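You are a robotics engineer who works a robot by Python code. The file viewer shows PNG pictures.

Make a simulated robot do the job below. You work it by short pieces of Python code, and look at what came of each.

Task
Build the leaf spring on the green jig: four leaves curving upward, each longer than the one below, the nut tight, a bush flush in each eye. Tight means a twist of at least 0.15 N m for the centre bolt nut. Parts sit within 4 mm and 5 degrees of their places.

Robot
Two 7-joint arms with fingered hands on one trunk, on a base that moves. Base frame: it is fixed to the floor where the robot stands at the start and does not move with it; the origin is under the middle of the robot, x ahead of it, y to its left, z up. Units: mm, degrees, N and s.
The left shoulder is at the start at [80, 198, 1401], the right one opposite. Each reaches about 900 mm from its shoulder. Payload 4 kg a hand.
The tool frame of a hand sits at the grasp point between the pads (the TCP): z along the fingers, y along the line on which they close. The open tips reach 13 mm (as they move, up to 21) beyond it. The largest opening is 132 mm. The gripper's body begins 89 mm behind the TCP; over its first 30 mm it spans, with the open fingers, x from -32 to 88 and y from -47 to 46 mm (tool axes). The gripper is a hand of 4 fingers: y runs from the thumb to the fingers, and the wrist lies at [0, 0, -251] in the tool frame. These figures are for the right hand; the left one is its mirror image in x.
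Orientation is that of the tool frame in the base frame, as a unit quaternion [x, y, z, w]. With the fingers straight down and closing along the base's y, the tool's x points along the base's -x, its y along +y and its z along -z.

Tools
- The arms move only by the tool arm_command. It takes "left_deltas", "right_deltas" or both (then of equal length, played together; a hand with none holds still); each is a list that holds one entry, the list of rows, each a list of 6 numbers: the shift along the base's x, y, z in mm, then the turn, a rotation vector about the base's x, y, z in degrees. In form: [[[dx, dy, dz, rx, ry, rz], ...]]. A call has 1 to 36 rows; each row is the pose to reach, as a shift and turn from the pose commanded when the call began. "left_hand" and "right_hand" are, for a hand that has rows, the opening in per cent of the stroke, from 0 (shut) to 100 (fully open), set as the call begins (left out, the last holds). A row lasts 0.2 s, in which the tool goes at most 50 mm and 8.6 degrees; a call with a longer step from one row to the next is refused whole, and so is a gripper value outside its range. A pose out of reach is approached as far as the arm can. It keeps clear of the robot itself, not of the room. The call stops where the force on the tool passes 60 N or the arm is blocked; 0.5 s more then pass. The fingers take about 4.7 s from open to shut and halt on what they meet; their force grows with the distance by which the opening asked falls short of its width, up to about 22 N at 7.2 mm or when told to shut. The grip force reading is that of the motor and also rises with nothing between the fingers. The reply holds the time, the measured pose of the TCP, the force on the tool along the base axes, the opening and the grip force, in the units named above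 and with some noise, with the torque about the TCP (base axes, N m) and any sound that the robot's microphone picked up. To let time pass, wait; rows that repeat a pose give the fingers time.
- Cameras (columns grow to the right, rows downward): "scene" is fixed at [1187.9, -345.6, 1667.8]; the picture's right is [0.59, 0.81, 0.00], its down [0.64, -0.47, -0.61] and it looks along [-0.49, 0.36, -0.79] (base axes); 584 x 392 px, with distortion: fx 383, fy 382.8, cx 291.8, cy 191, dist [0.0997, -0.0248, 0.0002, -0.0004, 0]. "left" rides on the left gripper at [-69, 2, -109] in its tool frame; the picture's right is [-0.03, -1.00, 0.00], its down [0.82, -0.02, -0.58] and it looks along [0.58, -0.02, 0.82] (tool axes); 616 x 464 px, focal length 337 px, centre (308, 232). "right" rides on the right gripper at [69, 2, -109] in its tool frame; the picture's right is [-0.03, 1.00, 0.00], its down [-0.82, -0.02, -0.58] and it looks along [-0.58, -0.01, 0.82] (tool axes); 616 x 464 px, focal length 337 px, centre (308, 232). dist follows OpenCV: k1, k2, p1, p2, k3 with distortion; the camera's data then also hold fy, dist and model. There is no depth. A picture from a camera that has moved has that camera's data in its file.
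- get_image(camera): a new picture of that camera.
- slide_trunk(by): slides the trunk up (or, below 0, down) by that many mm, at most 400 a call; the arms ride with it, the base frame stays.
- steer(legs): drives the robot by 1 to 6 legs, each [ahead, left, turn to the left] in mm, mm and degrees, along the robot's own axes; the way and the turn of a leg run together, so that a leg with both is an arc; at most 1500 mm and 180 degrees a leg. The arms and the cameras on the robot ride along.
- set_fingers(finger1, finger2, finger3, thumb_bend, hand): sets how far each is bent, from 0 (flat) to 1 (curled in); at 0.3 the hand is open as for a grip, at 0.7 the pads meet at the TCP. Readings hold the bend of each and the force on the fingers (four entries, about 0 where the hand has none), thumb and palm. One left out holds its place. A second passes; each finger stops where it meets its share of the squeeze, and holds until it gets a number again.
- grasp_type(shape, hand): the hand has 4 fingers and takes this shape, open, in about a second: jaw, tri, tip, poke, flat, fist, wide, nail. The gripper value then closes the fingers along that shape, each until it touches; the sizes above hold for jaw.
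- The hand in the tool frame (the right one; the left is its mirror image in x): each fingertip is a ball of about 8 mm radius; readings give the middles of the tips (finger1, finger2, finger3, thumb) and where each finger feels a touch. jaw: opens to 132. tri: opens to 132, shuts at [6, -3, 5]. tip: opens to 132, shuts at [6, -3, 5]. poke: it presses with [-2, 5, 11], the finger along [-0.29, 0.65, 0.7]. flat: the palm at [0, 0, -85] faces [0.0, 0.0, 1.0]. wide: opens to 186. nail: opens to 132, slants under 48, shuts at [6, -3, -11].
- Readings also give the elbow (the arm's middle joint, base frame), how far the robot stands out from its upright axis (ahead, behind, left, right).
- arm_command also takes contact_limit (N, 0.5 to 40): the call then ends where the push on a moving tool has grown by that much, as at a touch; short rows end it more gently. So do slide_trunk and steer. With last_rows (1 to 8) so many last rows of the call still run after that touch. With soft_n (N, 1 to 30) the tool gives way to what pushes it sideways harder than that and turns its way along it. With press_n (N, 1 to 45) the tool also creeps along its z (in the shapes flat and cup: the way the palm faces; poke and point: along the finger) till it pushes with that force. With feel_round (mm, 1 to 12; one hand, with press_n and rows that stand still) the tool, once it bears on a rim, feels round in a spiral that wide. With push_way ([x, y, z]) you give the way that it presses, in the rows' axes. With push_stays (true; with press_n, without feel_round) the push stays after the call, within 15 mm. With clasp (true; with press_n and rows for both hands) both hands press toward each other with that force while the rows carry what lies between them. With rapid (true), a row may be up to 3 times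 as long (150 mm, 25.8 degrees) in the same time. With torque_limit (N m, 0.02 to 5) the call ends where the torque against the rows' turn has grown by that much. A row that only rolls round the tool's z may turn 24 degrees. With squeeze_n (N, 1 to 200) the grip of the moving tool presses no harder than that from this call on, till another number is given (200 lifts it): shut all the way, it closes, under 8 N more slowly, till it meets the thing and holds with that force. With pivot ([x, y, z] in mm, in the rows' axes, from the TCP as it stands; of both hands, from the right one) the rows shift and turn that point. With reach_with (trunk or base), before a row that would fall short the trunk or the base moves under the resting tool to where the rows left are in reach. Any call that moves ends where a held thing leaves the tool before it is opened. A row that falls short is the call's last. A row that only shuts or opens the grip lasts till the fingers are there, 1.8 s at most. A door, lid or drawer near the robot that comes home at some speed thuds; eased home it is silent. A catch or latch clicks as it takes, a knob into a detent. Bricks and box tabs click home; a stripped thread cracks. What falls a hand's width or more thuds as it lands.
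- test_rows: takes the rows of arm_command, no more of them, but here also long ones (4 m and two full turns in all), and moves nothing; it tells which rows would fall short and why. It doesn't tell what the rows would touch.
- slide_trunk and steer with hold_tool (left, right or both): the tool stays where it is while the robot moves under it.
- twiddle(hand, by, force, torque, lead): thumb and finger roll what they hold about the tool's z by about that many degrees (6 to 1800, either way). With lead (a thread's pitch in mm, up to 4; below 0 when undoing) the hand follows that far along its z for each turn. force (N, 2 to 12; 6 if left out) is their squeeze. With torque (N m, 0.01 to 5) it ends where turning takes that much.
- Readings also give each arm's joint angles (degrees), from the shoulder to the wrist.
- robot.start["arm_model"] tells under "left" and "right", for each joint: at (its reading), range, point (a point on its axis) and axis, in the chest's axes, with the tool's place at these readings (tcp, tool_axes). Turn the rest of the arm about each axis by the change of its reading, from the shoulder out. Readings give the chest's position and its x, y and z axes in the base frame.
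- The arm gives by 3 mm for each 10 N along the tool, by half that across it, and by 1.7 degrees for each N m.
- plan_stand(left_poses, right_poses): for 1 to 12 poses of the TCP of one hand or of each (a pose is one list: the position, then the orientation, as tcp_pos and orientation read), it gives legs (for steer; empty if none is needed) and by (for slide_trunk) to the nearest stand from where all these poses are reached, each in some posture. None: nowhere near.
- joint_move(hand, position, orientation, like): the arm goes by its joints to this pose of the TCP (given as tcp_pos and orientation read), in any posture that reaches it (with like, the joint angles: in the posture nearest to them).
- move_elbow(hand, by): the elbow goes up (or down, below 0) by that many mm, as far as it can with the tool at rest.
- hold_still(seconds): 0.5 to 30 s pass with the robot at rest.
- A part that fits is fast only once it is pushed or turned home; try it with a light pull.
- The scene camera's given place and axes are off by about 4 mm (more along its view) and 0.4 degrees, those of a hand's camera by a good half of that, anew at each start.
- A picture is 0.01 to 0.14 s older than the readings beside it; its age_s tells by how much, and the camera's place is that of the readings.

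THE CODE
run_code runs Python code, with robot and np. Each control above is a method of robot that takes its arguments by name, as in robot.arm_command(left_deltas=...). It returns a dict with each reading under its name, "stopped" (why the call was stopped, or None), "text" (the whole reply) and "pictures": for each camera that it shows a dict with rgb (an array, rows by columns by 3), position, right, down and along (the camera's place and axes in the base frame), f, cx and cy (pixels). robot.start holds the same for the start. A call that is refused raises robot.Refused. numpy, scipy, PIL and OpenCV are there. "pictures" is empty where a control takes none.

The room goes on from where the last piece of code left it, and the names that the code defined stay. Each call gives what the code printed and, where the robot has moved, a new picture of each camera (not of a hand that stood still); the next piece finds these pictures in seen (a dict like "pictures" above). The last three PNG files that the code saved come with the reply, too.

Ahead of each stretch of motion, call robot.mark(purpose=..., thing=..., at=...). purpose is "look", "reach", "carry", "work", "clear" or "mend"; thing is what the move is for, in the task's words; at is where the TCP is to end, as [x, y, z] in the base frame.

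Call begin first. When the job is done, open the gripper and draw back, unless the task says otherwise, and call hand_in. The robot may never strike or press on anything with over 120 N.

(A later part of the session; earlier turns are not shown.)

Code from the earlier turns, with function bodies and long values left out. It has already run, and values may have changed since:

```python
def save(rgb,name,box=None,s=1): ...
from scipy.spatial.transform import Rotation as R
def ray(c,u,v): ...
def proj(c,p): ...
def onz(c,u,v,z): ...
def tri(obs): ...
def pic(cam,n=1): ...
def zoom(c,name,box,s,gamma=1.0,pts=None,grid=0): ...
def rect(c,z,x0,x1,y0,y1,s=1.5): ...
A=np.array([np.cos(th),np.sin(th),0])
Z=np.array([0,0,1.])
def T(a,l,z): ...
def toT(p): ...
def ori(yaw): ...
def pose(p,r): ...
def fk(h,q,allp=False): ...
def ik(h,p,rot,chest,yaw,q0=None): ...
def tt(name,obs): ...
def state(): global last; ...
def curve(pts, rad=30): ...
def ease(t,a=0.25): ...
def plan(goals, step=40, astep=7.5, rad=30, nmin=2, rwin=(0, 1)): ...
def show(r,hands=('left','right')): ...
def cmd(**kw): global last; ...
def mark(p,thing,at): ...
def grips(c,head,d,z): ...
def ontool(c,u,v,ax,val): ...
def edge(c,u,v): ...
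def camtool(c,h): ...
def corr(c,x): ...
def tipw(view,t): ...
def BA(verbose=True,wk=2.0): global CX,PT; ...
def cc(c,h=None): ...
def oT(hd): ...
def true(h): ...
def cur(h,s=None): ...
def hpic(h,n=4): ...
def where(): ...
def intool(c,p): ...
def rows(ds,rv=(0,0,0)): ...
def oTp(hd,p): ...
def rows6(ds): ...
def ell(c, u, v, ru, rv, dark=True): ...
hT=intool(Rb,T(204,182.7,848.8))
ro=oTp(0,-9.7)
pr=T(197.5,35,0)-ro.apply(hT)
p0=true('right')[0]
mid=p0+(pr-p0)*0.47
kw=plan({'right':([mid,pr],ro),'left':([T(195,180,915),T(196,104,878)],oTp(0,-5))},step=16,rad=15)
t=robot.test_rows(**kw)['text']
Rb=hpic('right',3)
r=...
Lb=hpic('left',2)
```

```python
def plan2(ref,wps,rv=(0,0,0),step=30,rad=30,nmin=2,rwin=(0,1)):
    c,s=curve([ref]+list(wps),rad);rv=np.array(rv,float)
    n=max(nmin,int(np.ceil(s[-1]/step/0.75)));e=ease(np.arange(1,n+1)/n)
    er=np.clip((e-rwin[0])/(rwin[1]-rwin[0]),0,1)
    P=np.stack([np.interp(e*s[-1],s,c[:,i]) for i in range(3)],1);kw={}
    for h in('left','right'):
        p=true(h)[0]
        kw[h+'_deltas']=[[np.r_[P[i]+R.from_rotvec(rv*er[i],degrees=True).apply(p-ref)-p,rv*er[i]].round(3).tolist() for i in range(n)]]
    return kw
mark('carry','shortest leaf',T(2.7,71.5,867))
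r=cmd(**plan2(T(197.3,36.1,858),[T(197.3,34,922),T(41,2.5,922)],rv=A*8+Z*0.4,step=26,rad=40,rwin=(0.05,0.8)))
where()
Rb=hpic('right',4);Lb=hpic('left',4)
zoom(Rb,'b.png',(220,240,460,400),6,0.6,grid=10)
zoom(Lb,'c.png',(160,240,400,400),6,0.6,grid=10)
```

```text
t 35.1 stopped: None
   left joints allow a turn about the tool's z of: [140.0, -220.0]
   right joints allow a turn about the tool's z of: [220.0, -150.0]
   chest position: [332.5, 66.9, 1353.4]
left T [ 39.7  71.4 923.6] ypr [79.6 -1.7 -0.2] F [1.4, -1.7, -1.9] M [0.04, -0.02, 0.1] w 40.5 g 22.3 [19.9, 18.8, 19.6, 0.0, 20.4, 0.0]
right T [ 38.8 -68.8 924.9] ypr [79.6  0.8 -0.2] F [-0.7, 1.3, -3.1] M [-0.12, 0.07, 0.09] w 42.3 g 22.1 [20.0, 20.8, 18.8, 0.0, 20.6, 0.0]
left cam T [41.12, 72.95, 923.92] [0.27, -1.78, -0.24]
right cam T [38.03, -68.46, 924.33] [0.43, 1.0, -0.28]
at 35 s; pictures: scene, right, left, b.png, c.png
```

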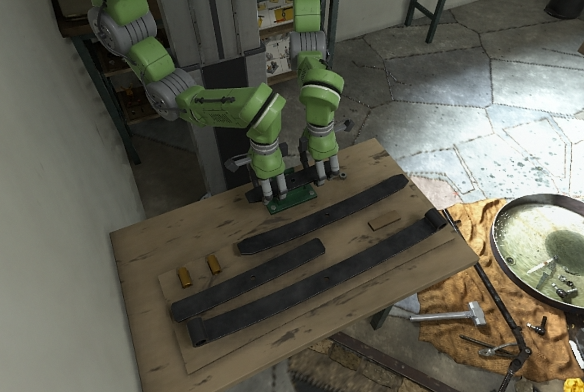

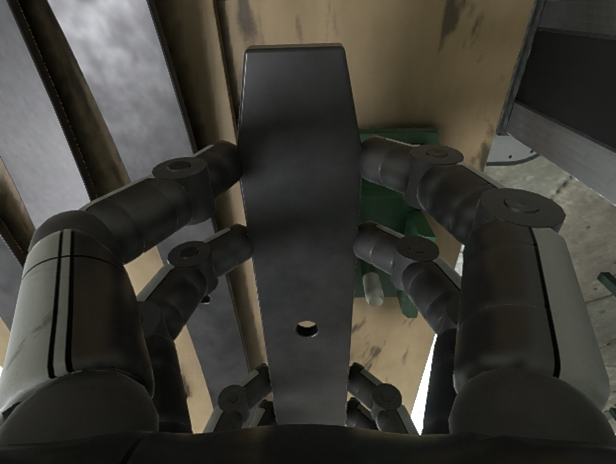

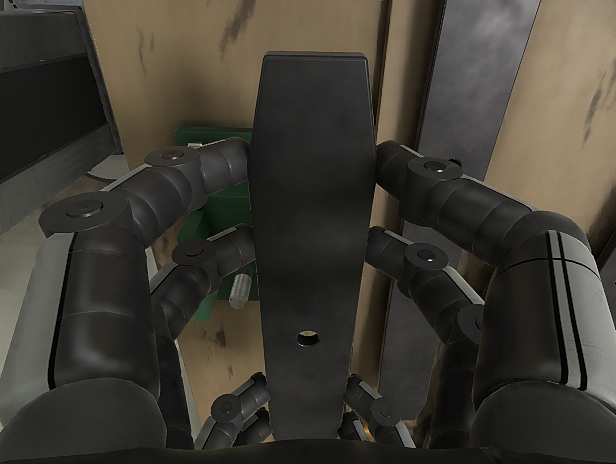

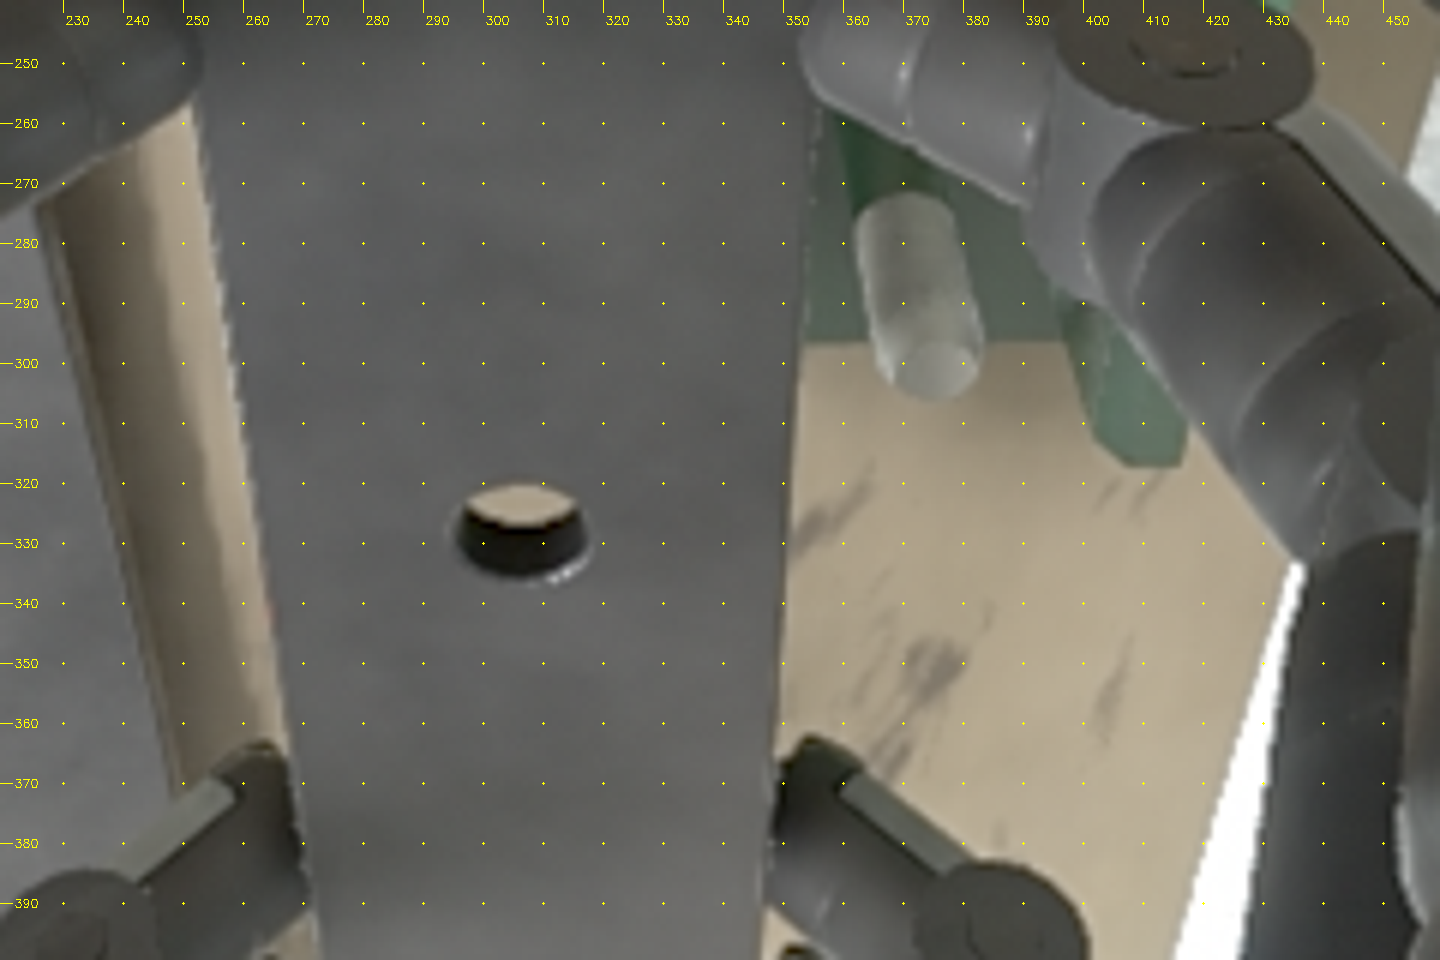

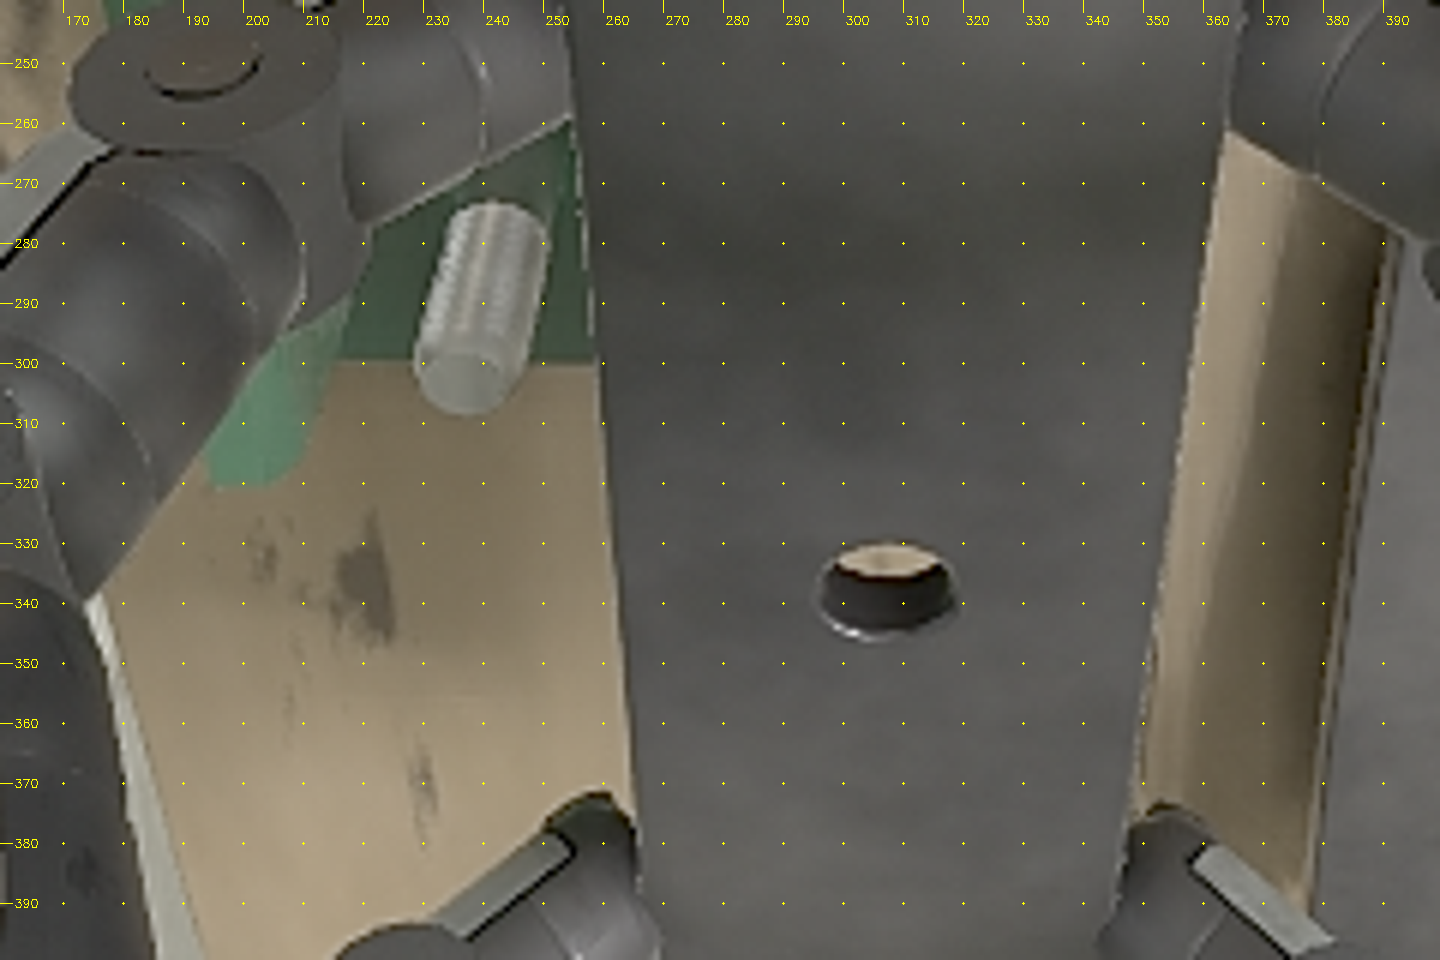

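```python
np.set_printoptions(precision=2)
hb=tt('hole',[(Lb,307.3,337.6),(Rb,306.6,327.9)])
bb=tt('bolt',[(Lb,236.7,303.2),(Rb,375.3,301.3)])
print(toT(bb)-toT(hb))
print('dia',np.linalg.norm(onz(Rb,295.5,328,hb[2])-onz(Rb,317.5,328,hb[2])),np.linalg.norm(onz(Rb,365.3,298,bb[2]-1.5)-onz(Rb,383.3,298,bb[2]-1.5)))
for z in (0,5,6,7): print(z,toT(onz(Rb,306.3,335.6 if z==0 else 327,hb[2]-z)))
print('ends',toT(onz(Rb,295,50.5,hb[2]+3.5)),toT(onz(Rb,306.6,327.9,hb[2])),toT(onz(Lb,316,57,hb[2]+3.5)),toT(onz(Lb,307.3,337.6,hb[2])))
for z in (886,888,890): print('cheek',toT(onz(Rb,416,317,z)),toT(onz(Lb,194.7,321,z)))
for z in (858,860,862): print('block',toT(onz(Rb,357,296.5,z)),toT(onz(Lb,254,300,z)))
```

```text
hole [706.37  12.76 923.12] T [ 40.67   1.13 923.12] [0.2, 0.2]
bolt [669.48  22.2  902.82] T [  2.67   3.56 902.82] [0.1, 0.1]
[-38.     2.43 -20.3 ]
dia 11.09951555798769 10.03062757665334
0 [ 40.77   7.05 923.12]
5 [ 40.81   6.38 918.12]
6 [ 40.85   7.57 917.12]
7 [ 40.88   8.76 916.12]
ends [  41.13 -123.13  926.62] [ 40.48   1.12 923.12] [ 40.2  125.52 926.62] [ 40.85   1.12 923.12]
cheek [-29.44  35.6  886.  ] [-29.5  -29.68 886.  ]
cheek [-28.57  33.34 888.  ] [-28.6  -27.43 888.  ]
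cheek [-27.69  31.08 890.  ] [-27.7  -25.19 890.  ]
block [  5.06  44.7  858.  ] [  3.86 -38.45 858.  ]
block [  5.41  42.69 860.  ] [  4.24 -36.46 860.  ]
block [  5.76  40.69 862.  ] [  4.61 -34.47 862.  ]
at 35 s; pictures: none, as the robot has not moved
```

```python
BOLT=bb.copy()
r=cmd(**plan2(hb,[bb+[0,0,14],bb+[0,0,9]],rv=-Z*0.2,step=12,rad=5))
where()
Rb=hpic('right',2);Lb=hpic('left',2)
zoom(Rb,'a.png',(200,240,440,400),5,0.6,grid=10)
dn=rows([(0,0,-2.5*i) for i in range(1,6)])
r=cmd(left_deltas=dn,right_deltas=dn,contact_limit=3)
where()
Rc=hpic('right',2);Lc=hpic('left',2)
zoom(Rc,'b.png',(200,240,440,400),5,0.6,grid=10)
zoom(Lc,'c.png',(190,240,430,400),5,0.6,grid=10)
```

```text
t 36.6 stopped: None
   left joints allow a turn about the tool's z of: [150.0, -220.0]
   right joints allow a turn about the tool's z of: [210.0, -160.0]
   chest position: [332.4, 66.3, 1356.8]
left T [  2.79  74.62 911.8 ] ypr [79.45 -1.81 -0.16] F [-0.2, -0.8, -2.8] M [0.1, -0.02, 0.0] w 40.5 g 21.6 [19.7, 19.6, 18.9, 0.1, 20.6, 0.0]
right T [  0.02 -65.84 914.5 ] ypr [79.45  0.95 -0.25] F [0.6, 1.1, -2.7] M [-0.14, 0.05, 0.04] w 42.3 g 22.2 [20.0, 20.1, 19.6, 0.1, 20.5, 0.0]
left cam T [3.68, 74.85, 911.28] [0.03, -1.81, -0.2]
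right cam T [1.17, -65.28, 912.34] [0.31, 1.07, -0.15]
t 38.0 stopped: None
   left joints allow a turn about the tool's z of: [150.0, -220.0]
   right joints allow a turn about the tool's z of: [210.0, -160.0]
   chest position: [331.4, 65.8, 1356.6]
left T [  1.63  73.79 901.1 ] ypr [79.45 -1.88 -0.07] F [-0.9, -1.8, -3.2] M [0.06, 0.0, -0.01] w 40.5 g 22.3 [19.7, 19.9, 18.7, 0.0, 20.8, 0.0]
right T [ -0.29 -66.31 902.  ] ypr [79.45  0.95 -0.25] F [0.7, 2.1, -2.9] M [-0.06, 0.04, -0.01] w 42.2 g 21.6 [19.5, 20.1, 19.8, 0.0, 20.2, 0.0]
left cam T [2.79, 75.4, 900.73] [0.12, -1.85, -0.1]
right cam T [-0.05, -65.71, 901.29] [0.36, 1.03, -0.14]
at 38 s; pictures: scene, right, left, a.png, b.png, c.png
```

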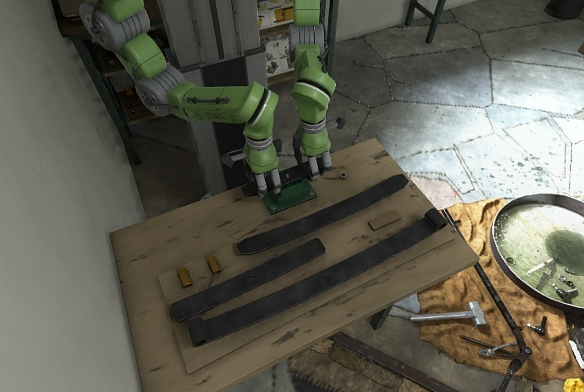

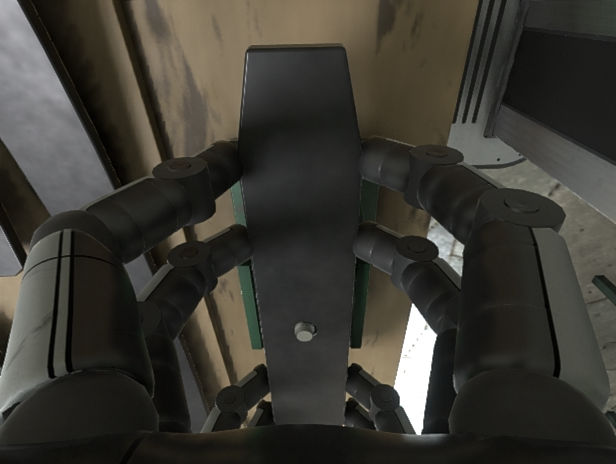

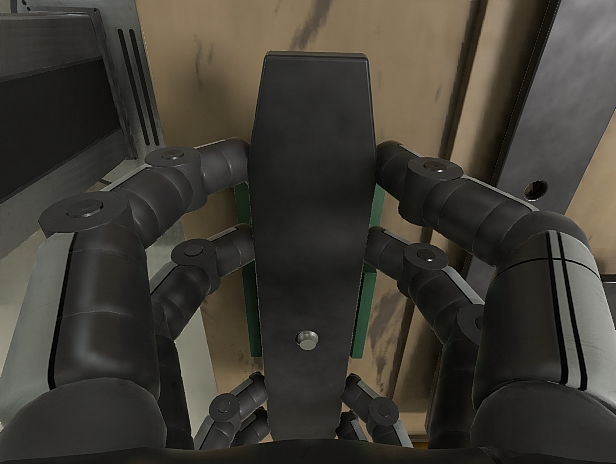

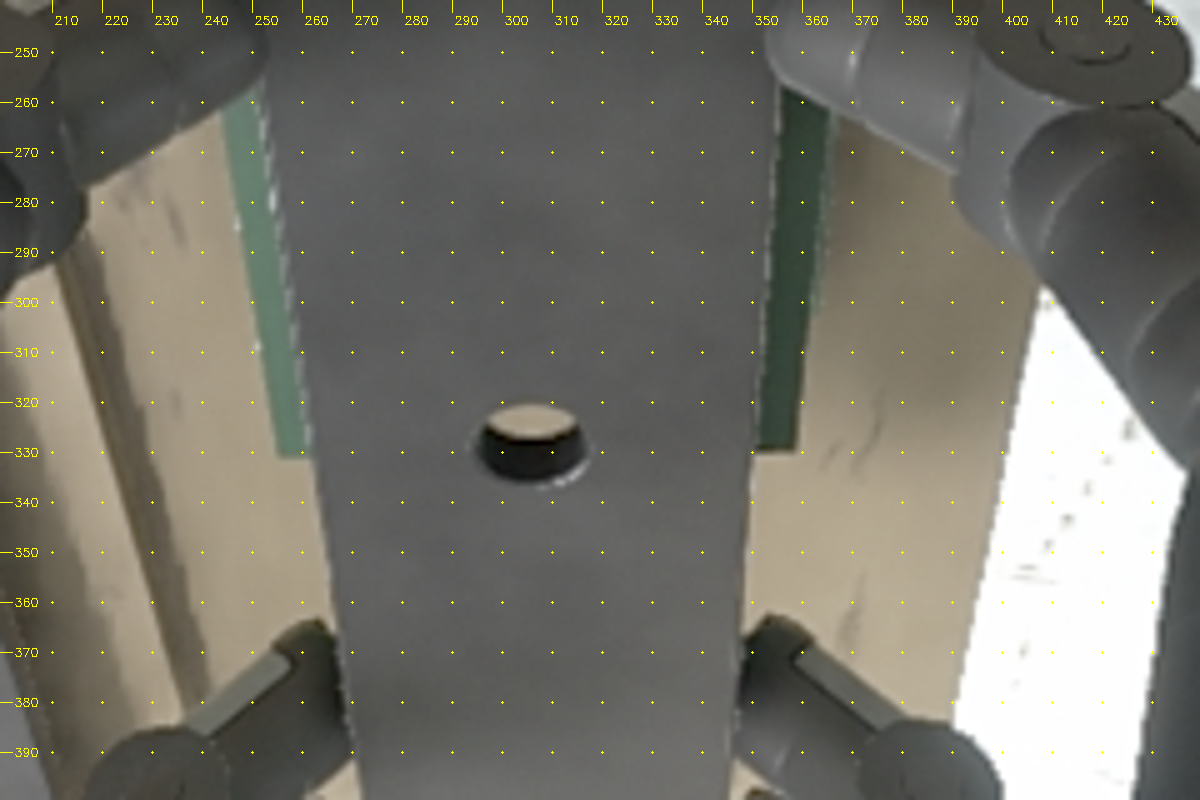

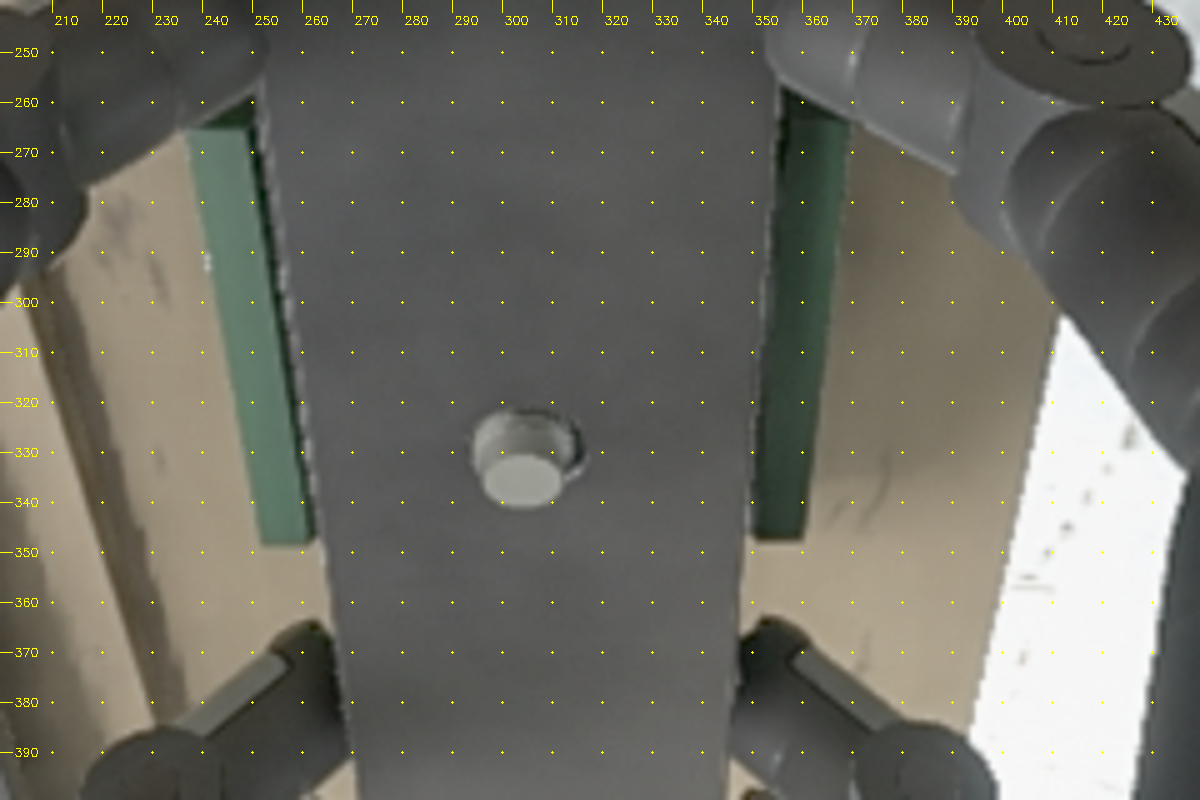

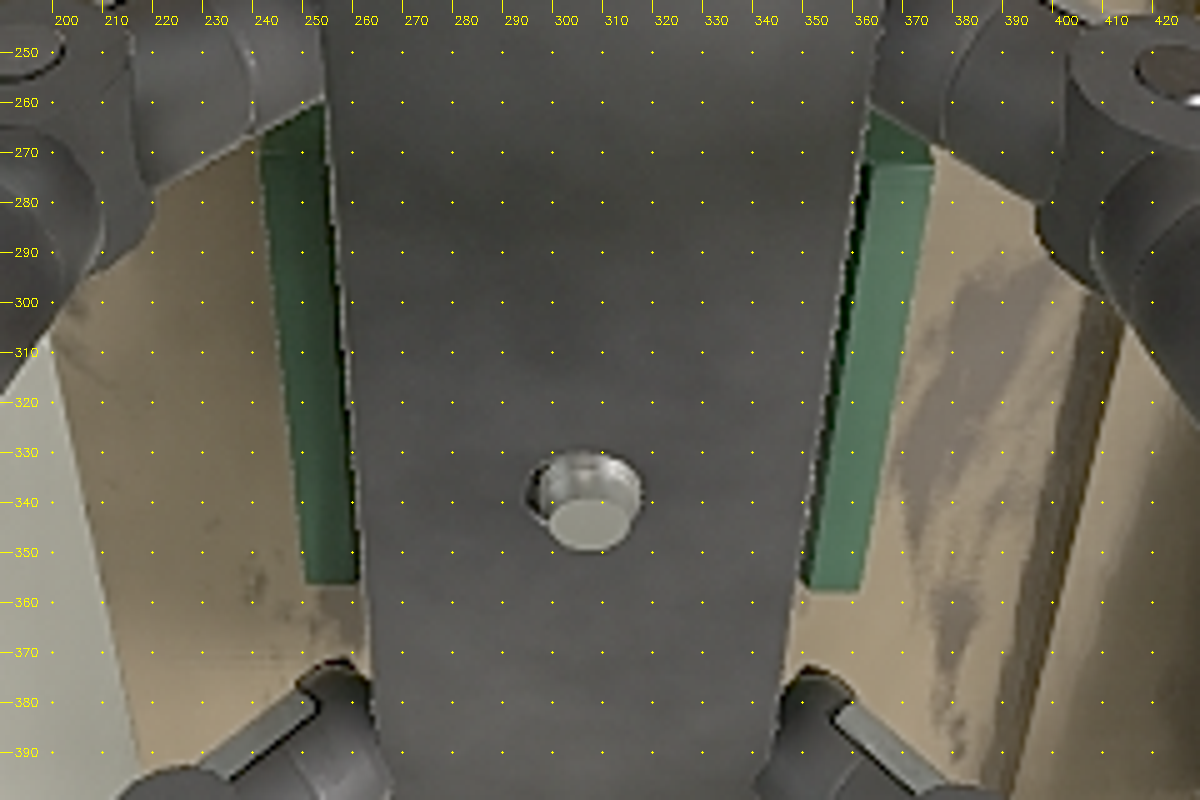

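```python
zs=[4,9,14,19,24,28,31,33,34.5,36,37.5,39]
dn=rows([(0.6,0,-z) for z in zs])
r=cmd(left_deltas=dn,right_deltas=dn,contact_limit=4)
where()
Rc=hpic('right',2);Lc=hpic('left',2)
zoom(Rc,'b.png',(180,200,440,420),4.5,0.6,grid=10)
zoom(Lc,'c.png',(180,200,440,420),4.5,0.6,grid=10)
```

```text
t 40.6 stopped: stopped in row 11 (right hand): the force on the tool changed by as much as was asked; the commanded pose now lies on the row's line, as far along as the tool got
   left joints allow a turn about the tool's z of: [160.0, -210.0]
   right joints allow a turn about the tool's z of: [210.0, -160.0]
   chest position: [331.5, 65.8, 1356.4]
   stopped in row 11 (right hand): the force on the tool changed by as much as was asked; the commanded pose now lies on the row's line, as far along as the tool got
left T [  3.14  73.87 866.9 ] ypr [79.45 -1.56 -0.1 ] F [-1.4, -2.8, -1.9] M [0.02, -0.05, -0.08] w 40.5 g 22.1 [19.6, 20.1, 18.9, 0.0, 20.5, 0.0]
right T [ -0.12 -66.68 868.6 ] ypr [79.45  1.04 -0.18] F [0.7, 3.1, -2.6] M [-0.09, 0.03, -0.03] w 42.2 g 22.1 [19.5, 20.0, 20.0, 0.1, 20.2, 0.0]
left cam T [2.97, 73.66, 866.59] [0.09, -1.72, -0.07]
right cam T [0.51, -66.39, 868.58] [0.29, 1.11, -0.12]
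at 41 s; pictures: scene, right, left, b.png, c.png
```

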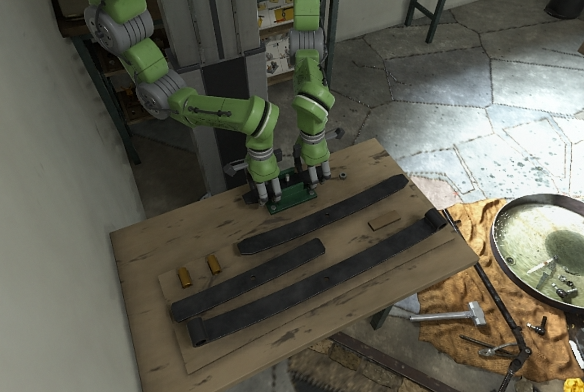

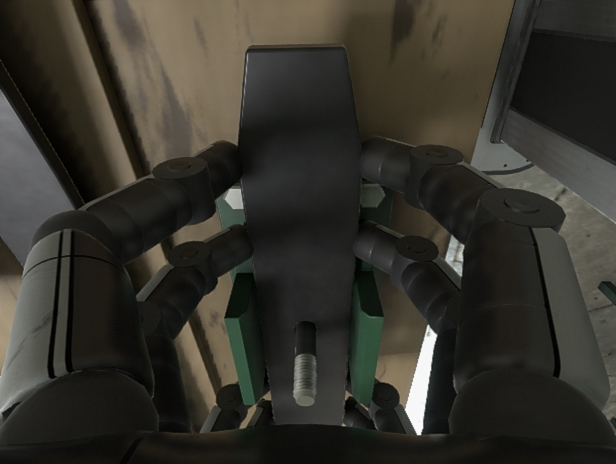

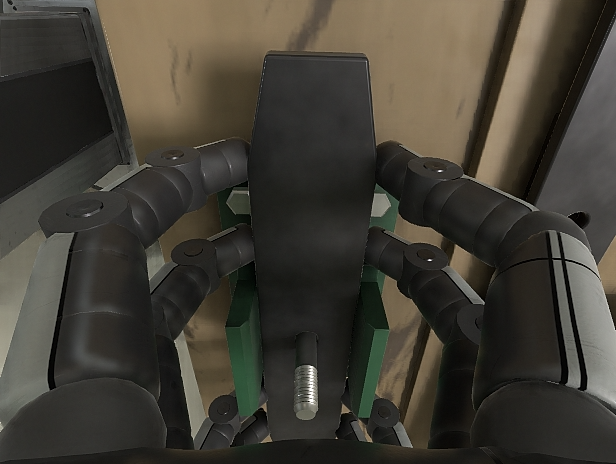

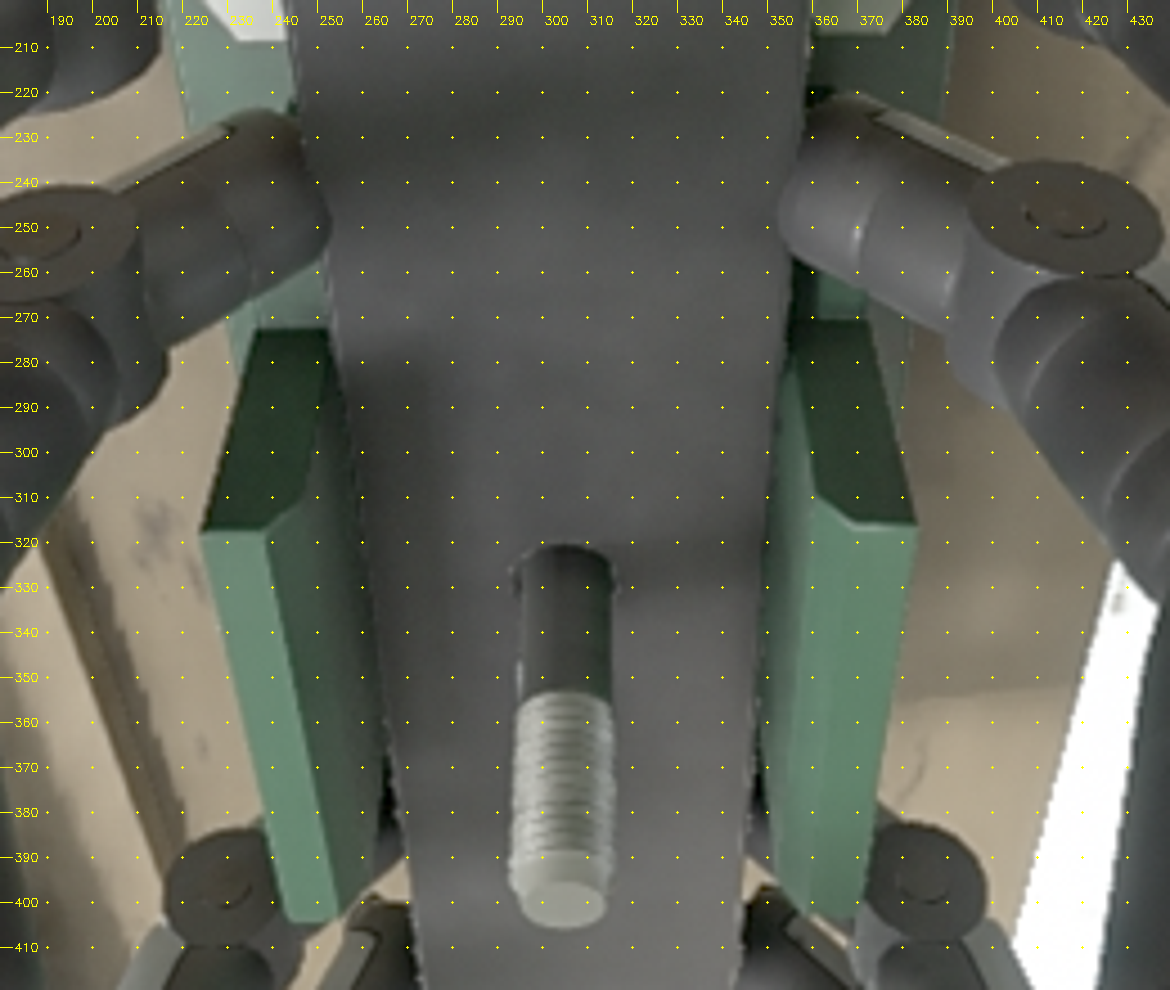

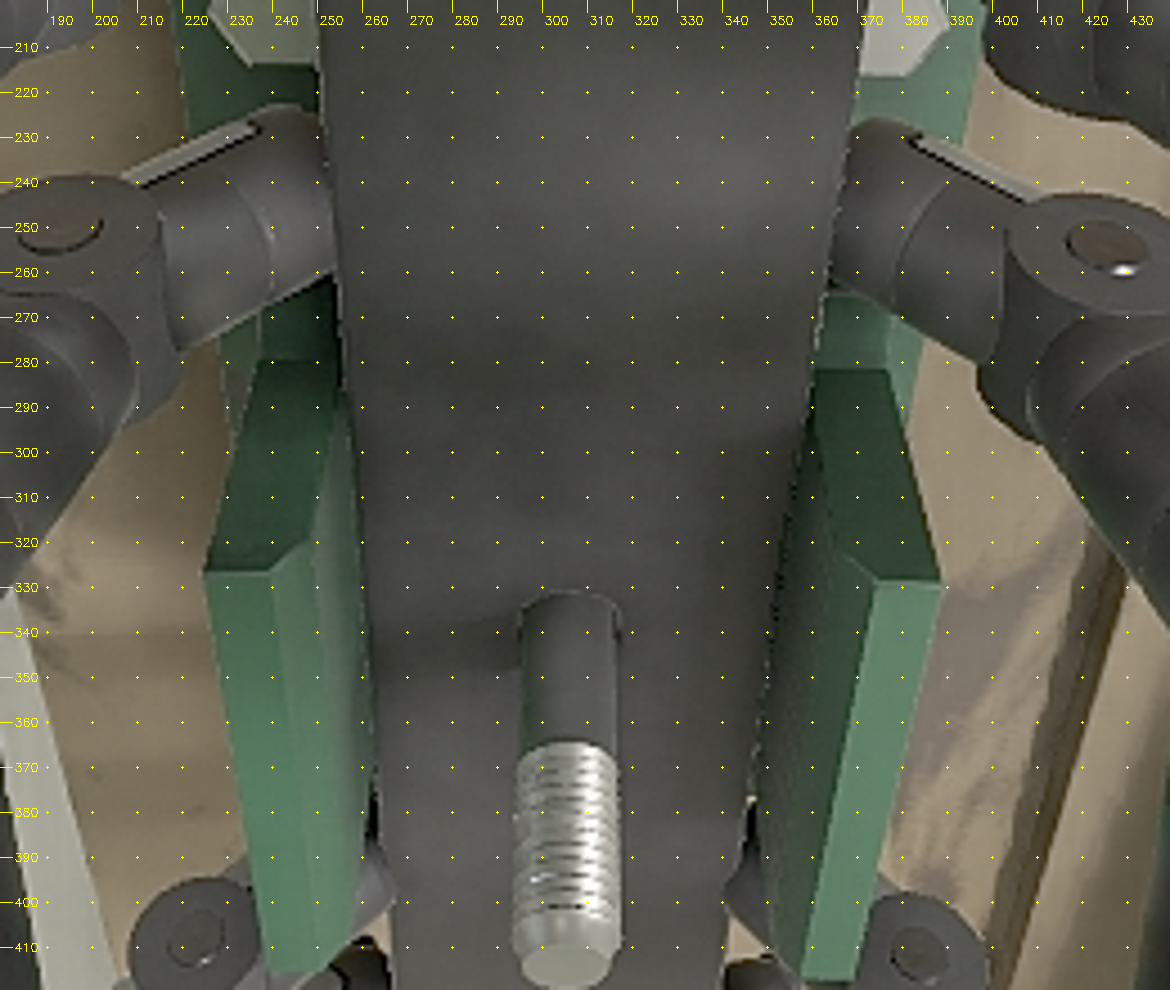

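```python
mark('clear','shortest leaf',T(3,74,900))
z0=rows([(0,0,-0.5),(0,0,-0.5),(0,0,-0.5)])
r=cmd(left_deltas=z0,right_deltas=z0,left_hand=39,right_hand=39)
if min(r['left_width'],r['right_width'])>48:
    mark('reach','second leaf',T(200,-68,849))
    kw=plan({'left':([T(3,76,930),T(150,-40,925),T(200,-68,880)],oTp(1.1,3.2)),'right':([T(1,-69,930),T(150,-215,925),T(202,-248.5,888)],oTp(1.1,-2))},step=32,rad=30,rwin=(0.2,1))
    t=robot.test_rows(**kw)['text'];print(t[:200])
    if 'every row' in t: r=cmd(**kw)
where()
Rb=hpic('right',4);Lb=hpic('left',4)
zoom(Rb,'b.png',(120,0,500,420),3.2,0.5,grid=10)
zoom(Lb,'c.png',(120,0,500,420),3.2,0.5,grid=10)
```

```text
t 42.8 stopped: None
   left joints allow a turn about the tool's z of: [160.0, -210.0]
   right joints allow a turn about the tool's z of: [210.0, -160.0]
   chest position: [332.2, 66.9, 1356.3]
left T [  1.39  73.43 864.9 ] ypr [79.45 -1.56 -0.1 ] F [0.9, -0.6, -0.4] M [0.0, 0.01, 0.01] w 51.3 g 0.1 [0.0, 0.1, 0.1, 0.1, 0.0, 0.0]
right T [  0.22 -65.8  865.7 ] ypr [79.45  0.72 -0.15] F [-0.5, -0.3, -0.2] M [0.0, 0.0, 0.0] w 50.9 g 0.0 [0.1, 0.0, 0.1, 0.1, 0.0, 0.0]
every row is in reach
left fingertips at the last pose, as now bent (base frame): [[820.0, -62.0, 874.0], [815.0, -97.0, 873.0], [880.0, -108.0, 873.0], [886.0, -73.0, 874.0]]
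right fingertips at the 
t 46.6 stopped: None
   left joints allow a turn about the tool's z of: [170.0, -180.0]
   right joints allow a turn about the tool's z of: [230.0, -130.0]
   chest position: [334.5, 66.1, 1359.9]
left T [201.59 -68.87 878.6 ] ypr [80.34 -2.92  0.08] F [1.1, 0.5, -0.5] M [0.01, -0.02, -0.04] w 51.4 g 0.1 [0.1, 0.0, 0.0, 0.0, 0.0, 0.0]
right T [ 198.41 -248.08  889.  ] ypr [80.02  1.85 -0.24] F [-0.2, -0.5, 0.3] M [0.02, 0.0, 0.02] w 50.9 g 0.2 [0.0, 0.1, 0.0, 0.0, 0.0, 0.0]
left cam T [200.57, -68.12, 879.02] [1.03, -3.02, 0.12]
right cam T [199.74, -249.0, 887.81] [0.86, 1.96, -0.27]
at 47 s; pictures: scene, right, left, b.png, c.png
```

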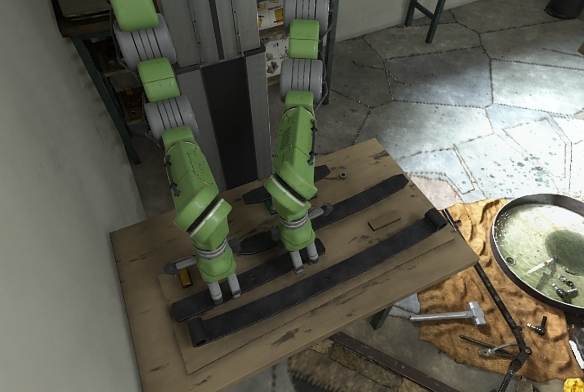

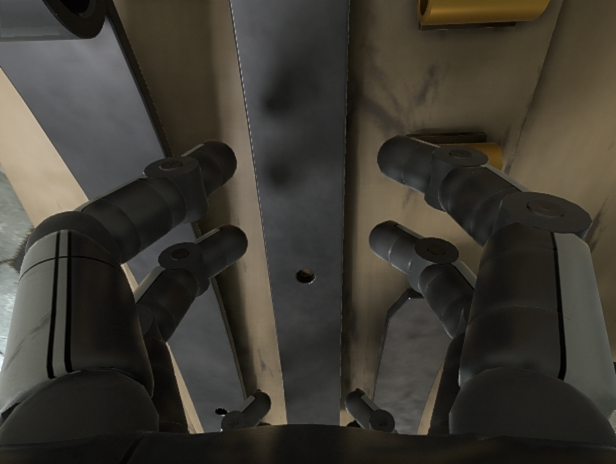

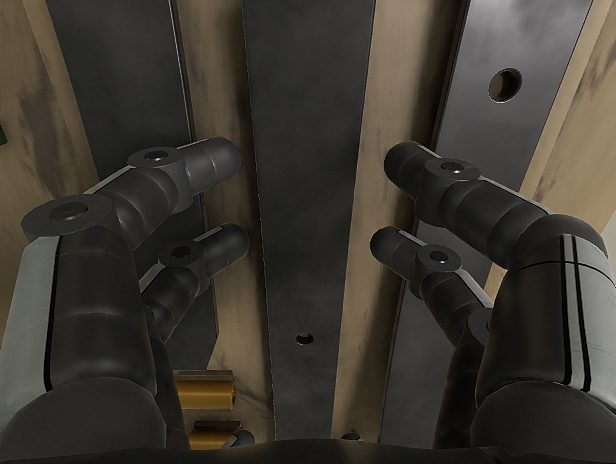

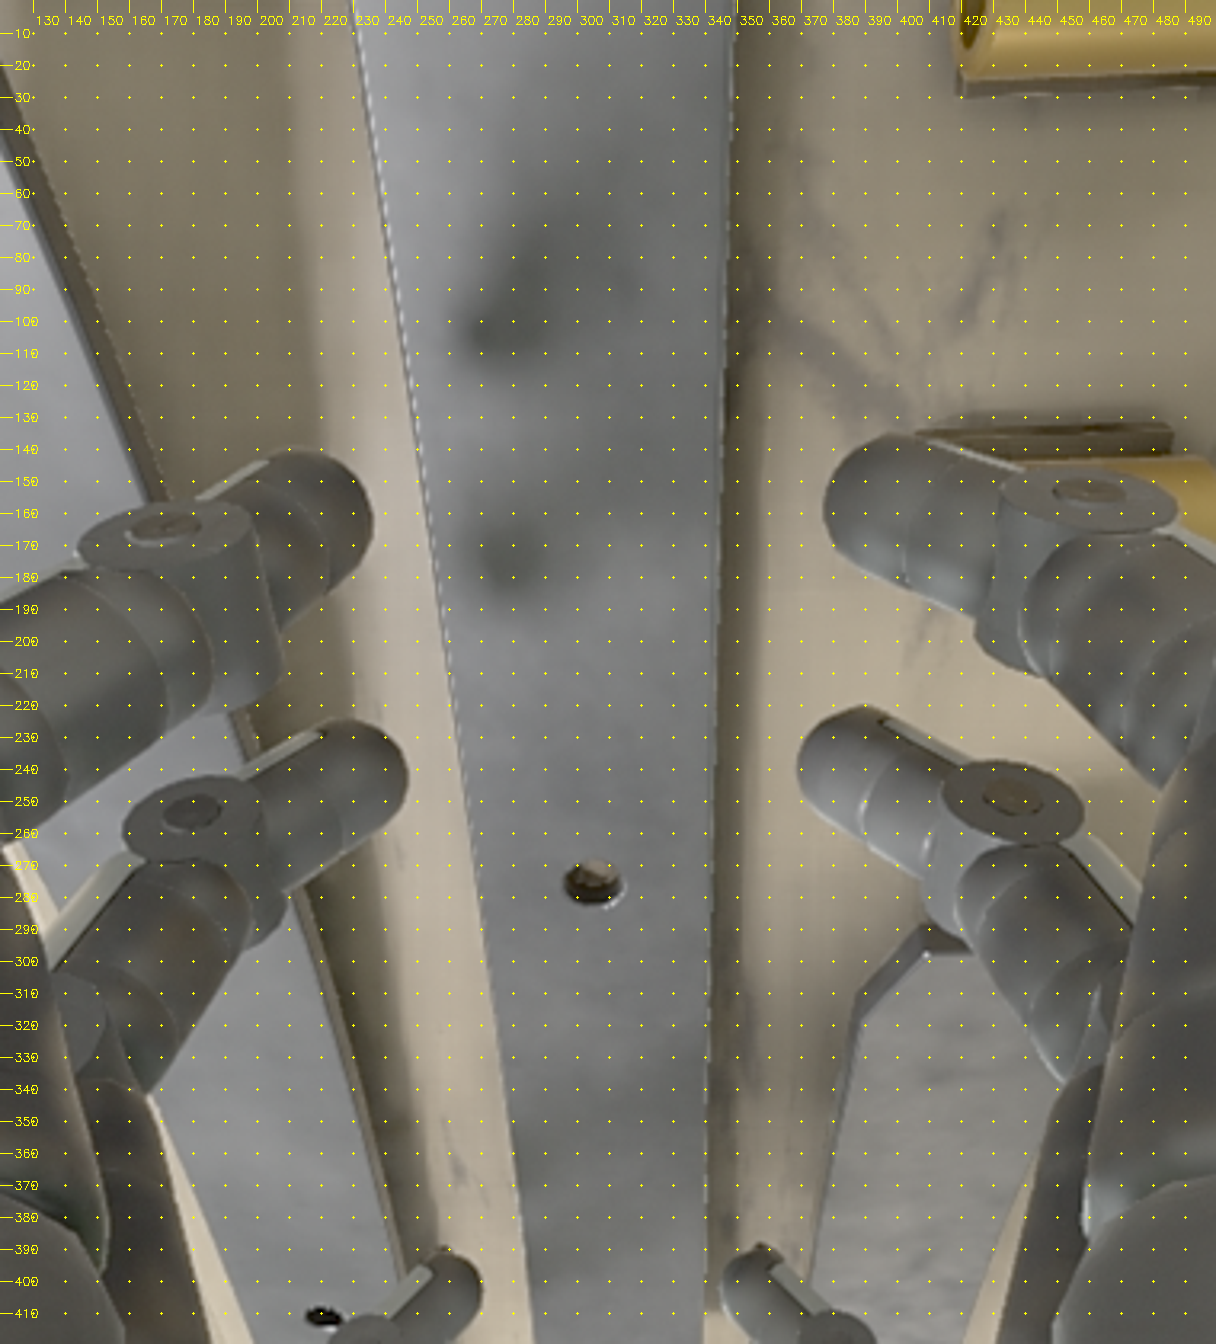

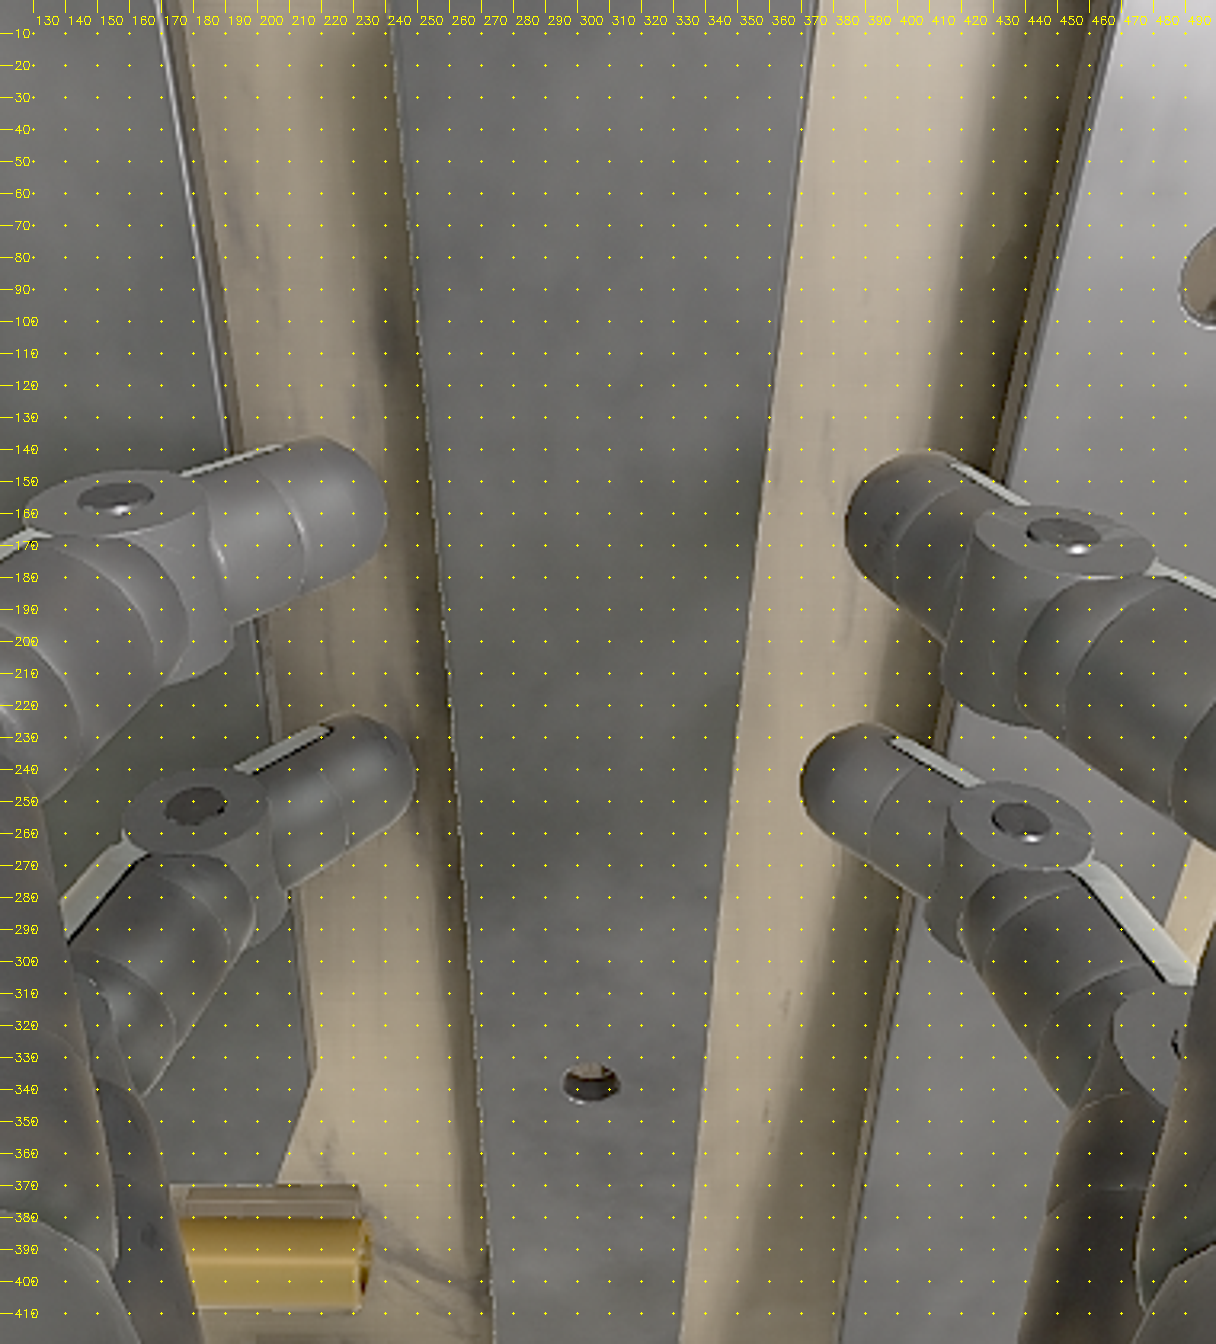

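```python
np.set_printoptions(precision=1)
from scipy.optimize import brentq
def bywidth(c,u1,v1,u2,v2,w=44.7):
    z=brentq(lambda z:abs((onz(c,u1,v1,z)-onz(c,u2,v2,z))@A)-w,780,c['position'][2]-40)
    return toT((onz(c,u1,v1,z)+onz(c,u2,v2,z))/2)
tt('hole2',[(Lb,304.3,338),(Rb,305,275.7)])
tt('hole4',[(Lb,505,85),(Rb,220.5,411.3)])
for x in [(231,10,349,10),(245,100,347,100),(260,200,344,200),(272.7,300,341.7,300)]: print('R',bywidth(Rb,*x))
for x in [(242.5,10,373.7,10),(250,100,363,100),(258.7,200,352,200),(267,300,342.3,300)]: print('L',bywidth(Lb,*x))
for c,u,v in [(Rb,121,42),(Rb,146,100),(Rb,166,150),(Rb,193,230),(Rb,215,300),(Lb,457,50),(Lb,436,140),(Lb,415,230),(Lb,401,300)]: print('L4',edge(c,u,v))
def edge3(c,u,v):
    z=850
    for i in range(20):
        p=toT(onz(c,u,v,z));z=844+(p[1]-58)**2/2550
    return p
for c,u,v in [(Lb,176,50),(Lb,188,130),(Lb,202,220),(Lb,212,300)]: print('L3',edge3(c,u,v))
print('bush end',toT(onz(Rb,422,20,840)))
```

```text
hole2 [ 831.5 -193.7  844.1] T [ 202.  -178.5  844.1] [1.2, 1.2]
hole4 [934.3 -57.8 843.2] T [277.7 -25.9 843.2] [0.7, 0.7]
R [ 206.5 -313.5  848.3]
R [ 205.4 -280.6  845.9]
R [ 203.9 -229.1  841.8]
R [ 202.1 -156.6  842.6]
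L [196.3  -3.9 852.7]
L [196.8 -33.6 849.5]
L [198.  -79.8 845.2]
L [ 200.  -147.6  842.1]
L4 [ 260.5 -305.4  875.8]
L4 [ 259.2 -286.5  871.7]
L4 [ 258.3 -266.2  867.7]
L4 [ 258.1 -222.3  860.1]
L4 [ 257.9 -166.8  852.7]
L4 [253.4 -14.2 845.1]
L4 [253.7 -48.7 845.2]
L4 [253.5 -93.7 846.7]
L4 [ 254.  -138.2  849.9]
L3 [147.1 -18.3 846.3]
L3 [147.8 -47.6 848.4]
L3 [149.5 -88.6 852.4]
L3 [ 150.6 -134.   858.5]
bush end [ 153.8 -309.6  840. ]
at 47 s; pictures: none, as the robot has not moved
```

```python
kw=plan({'left':([T(200,-68,868),T(199.9,-68,847.2)],oTp(1.5,3.8)),'right':([T(202.2,-248.5,872),T(202,-248.5,844.8)],oTp(1.6,-2.5))},step=9,rad=5)
r=cmd(**kw,contact_limit=5)
where()
if r['stopped'] is None:
    r=cmd(left_deltas=rows([(-1,0,0),(-2,0,0),(-2,0,0)]),right_deltas=rows([(1,0,0),(2,0,0),(2,0,0)]),left_hand=0,right_hand=0)
    for h in('left','right'):print(r[h+'_fingertips'],r.get(h+'_touch'))
```

```text
t 49.0 stopped: None
   left joints allow a turn about the tool's z of: [170.0, -180.0]
   right joints allow a turn about the tool's z of: [220.0, -130.0]
   chest position: [333.4, 65.4, 1360.2]
left T [200.7 -68.5 849.4] ypr [80.8 -3.9 -0. ] F [1.0, 1.0, 2.6] M [-0.03, 0.17, 0.0] w 51.6 g 0.0 [0.1, 2.9, 0.0, 0.1, 0.0, 0.0]
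right T [ 202.2 -248.7  846. ] ypr [80.6  2.2  0.2] F [-0.9, 0.7, -0.3] M [0.01, -0.03, -0.03] w 51.1 g 0.1 [0.1, 0.0, 0.4, 0.0, 0.1, 0.0]
left cam T [200.27, -67.41, 848.99] [1.5, -3.96, 0.05]
right cam T [201.48, -248.03, 844.86] [1.31, 2.26, 0.11]
t 50.7 stopped: None
   left joints allow a turn about the tool's z of: [170.0, -180.0]
   right joints allow a turn about the tool's z of: [220.0, -130.0]
   chest position: [335.1, 65.1, 1360.1]
left T [198.2 -68.7 847.1] ypr [80.8 -4.2 -0.1] F [0.7, 1.4, 0.1] M [-0.03, 0.03, -0.02] w 41.6 g 22.2 [18.5, 20.5, 19.5, 0.0, 18.9, 0.0]
right T [ 203.1 -248.2  844.5] ypr [80.5  2.3  0.5] F [0.5, -0.1, 0.0] M [-0.03, 0.01, 0.01] w 39.9 g 21.1 [19.9, 19.5, 19.3, 0.0, 20.4, 0.0]
[[-18.6, 27.4, 4.6], [17.8, 27.0, 3.0], [17.7, -27.5, 4.5], [-18.7, -28.1, 3.8]] [[-18.2, 22.1, 5.0], [17.9, 21.6, 3.5], [18.5, -22.2, 5.0], [-18.2, -23.4, 4.7]]
[[18.0, 26.5, 4.7], [-18.1, 28.0, 5.2], [-17.6, -26.9, 4.8], [18.1, -27.4, 5.5]] [[18.4, 23.0, 4.6], [-18.0, 23.0, 5.4], [-18.0, -22.3, 4.9], [17.8, -21.9, 4.9]]
at 51 s; pictures: scene, right, left
```

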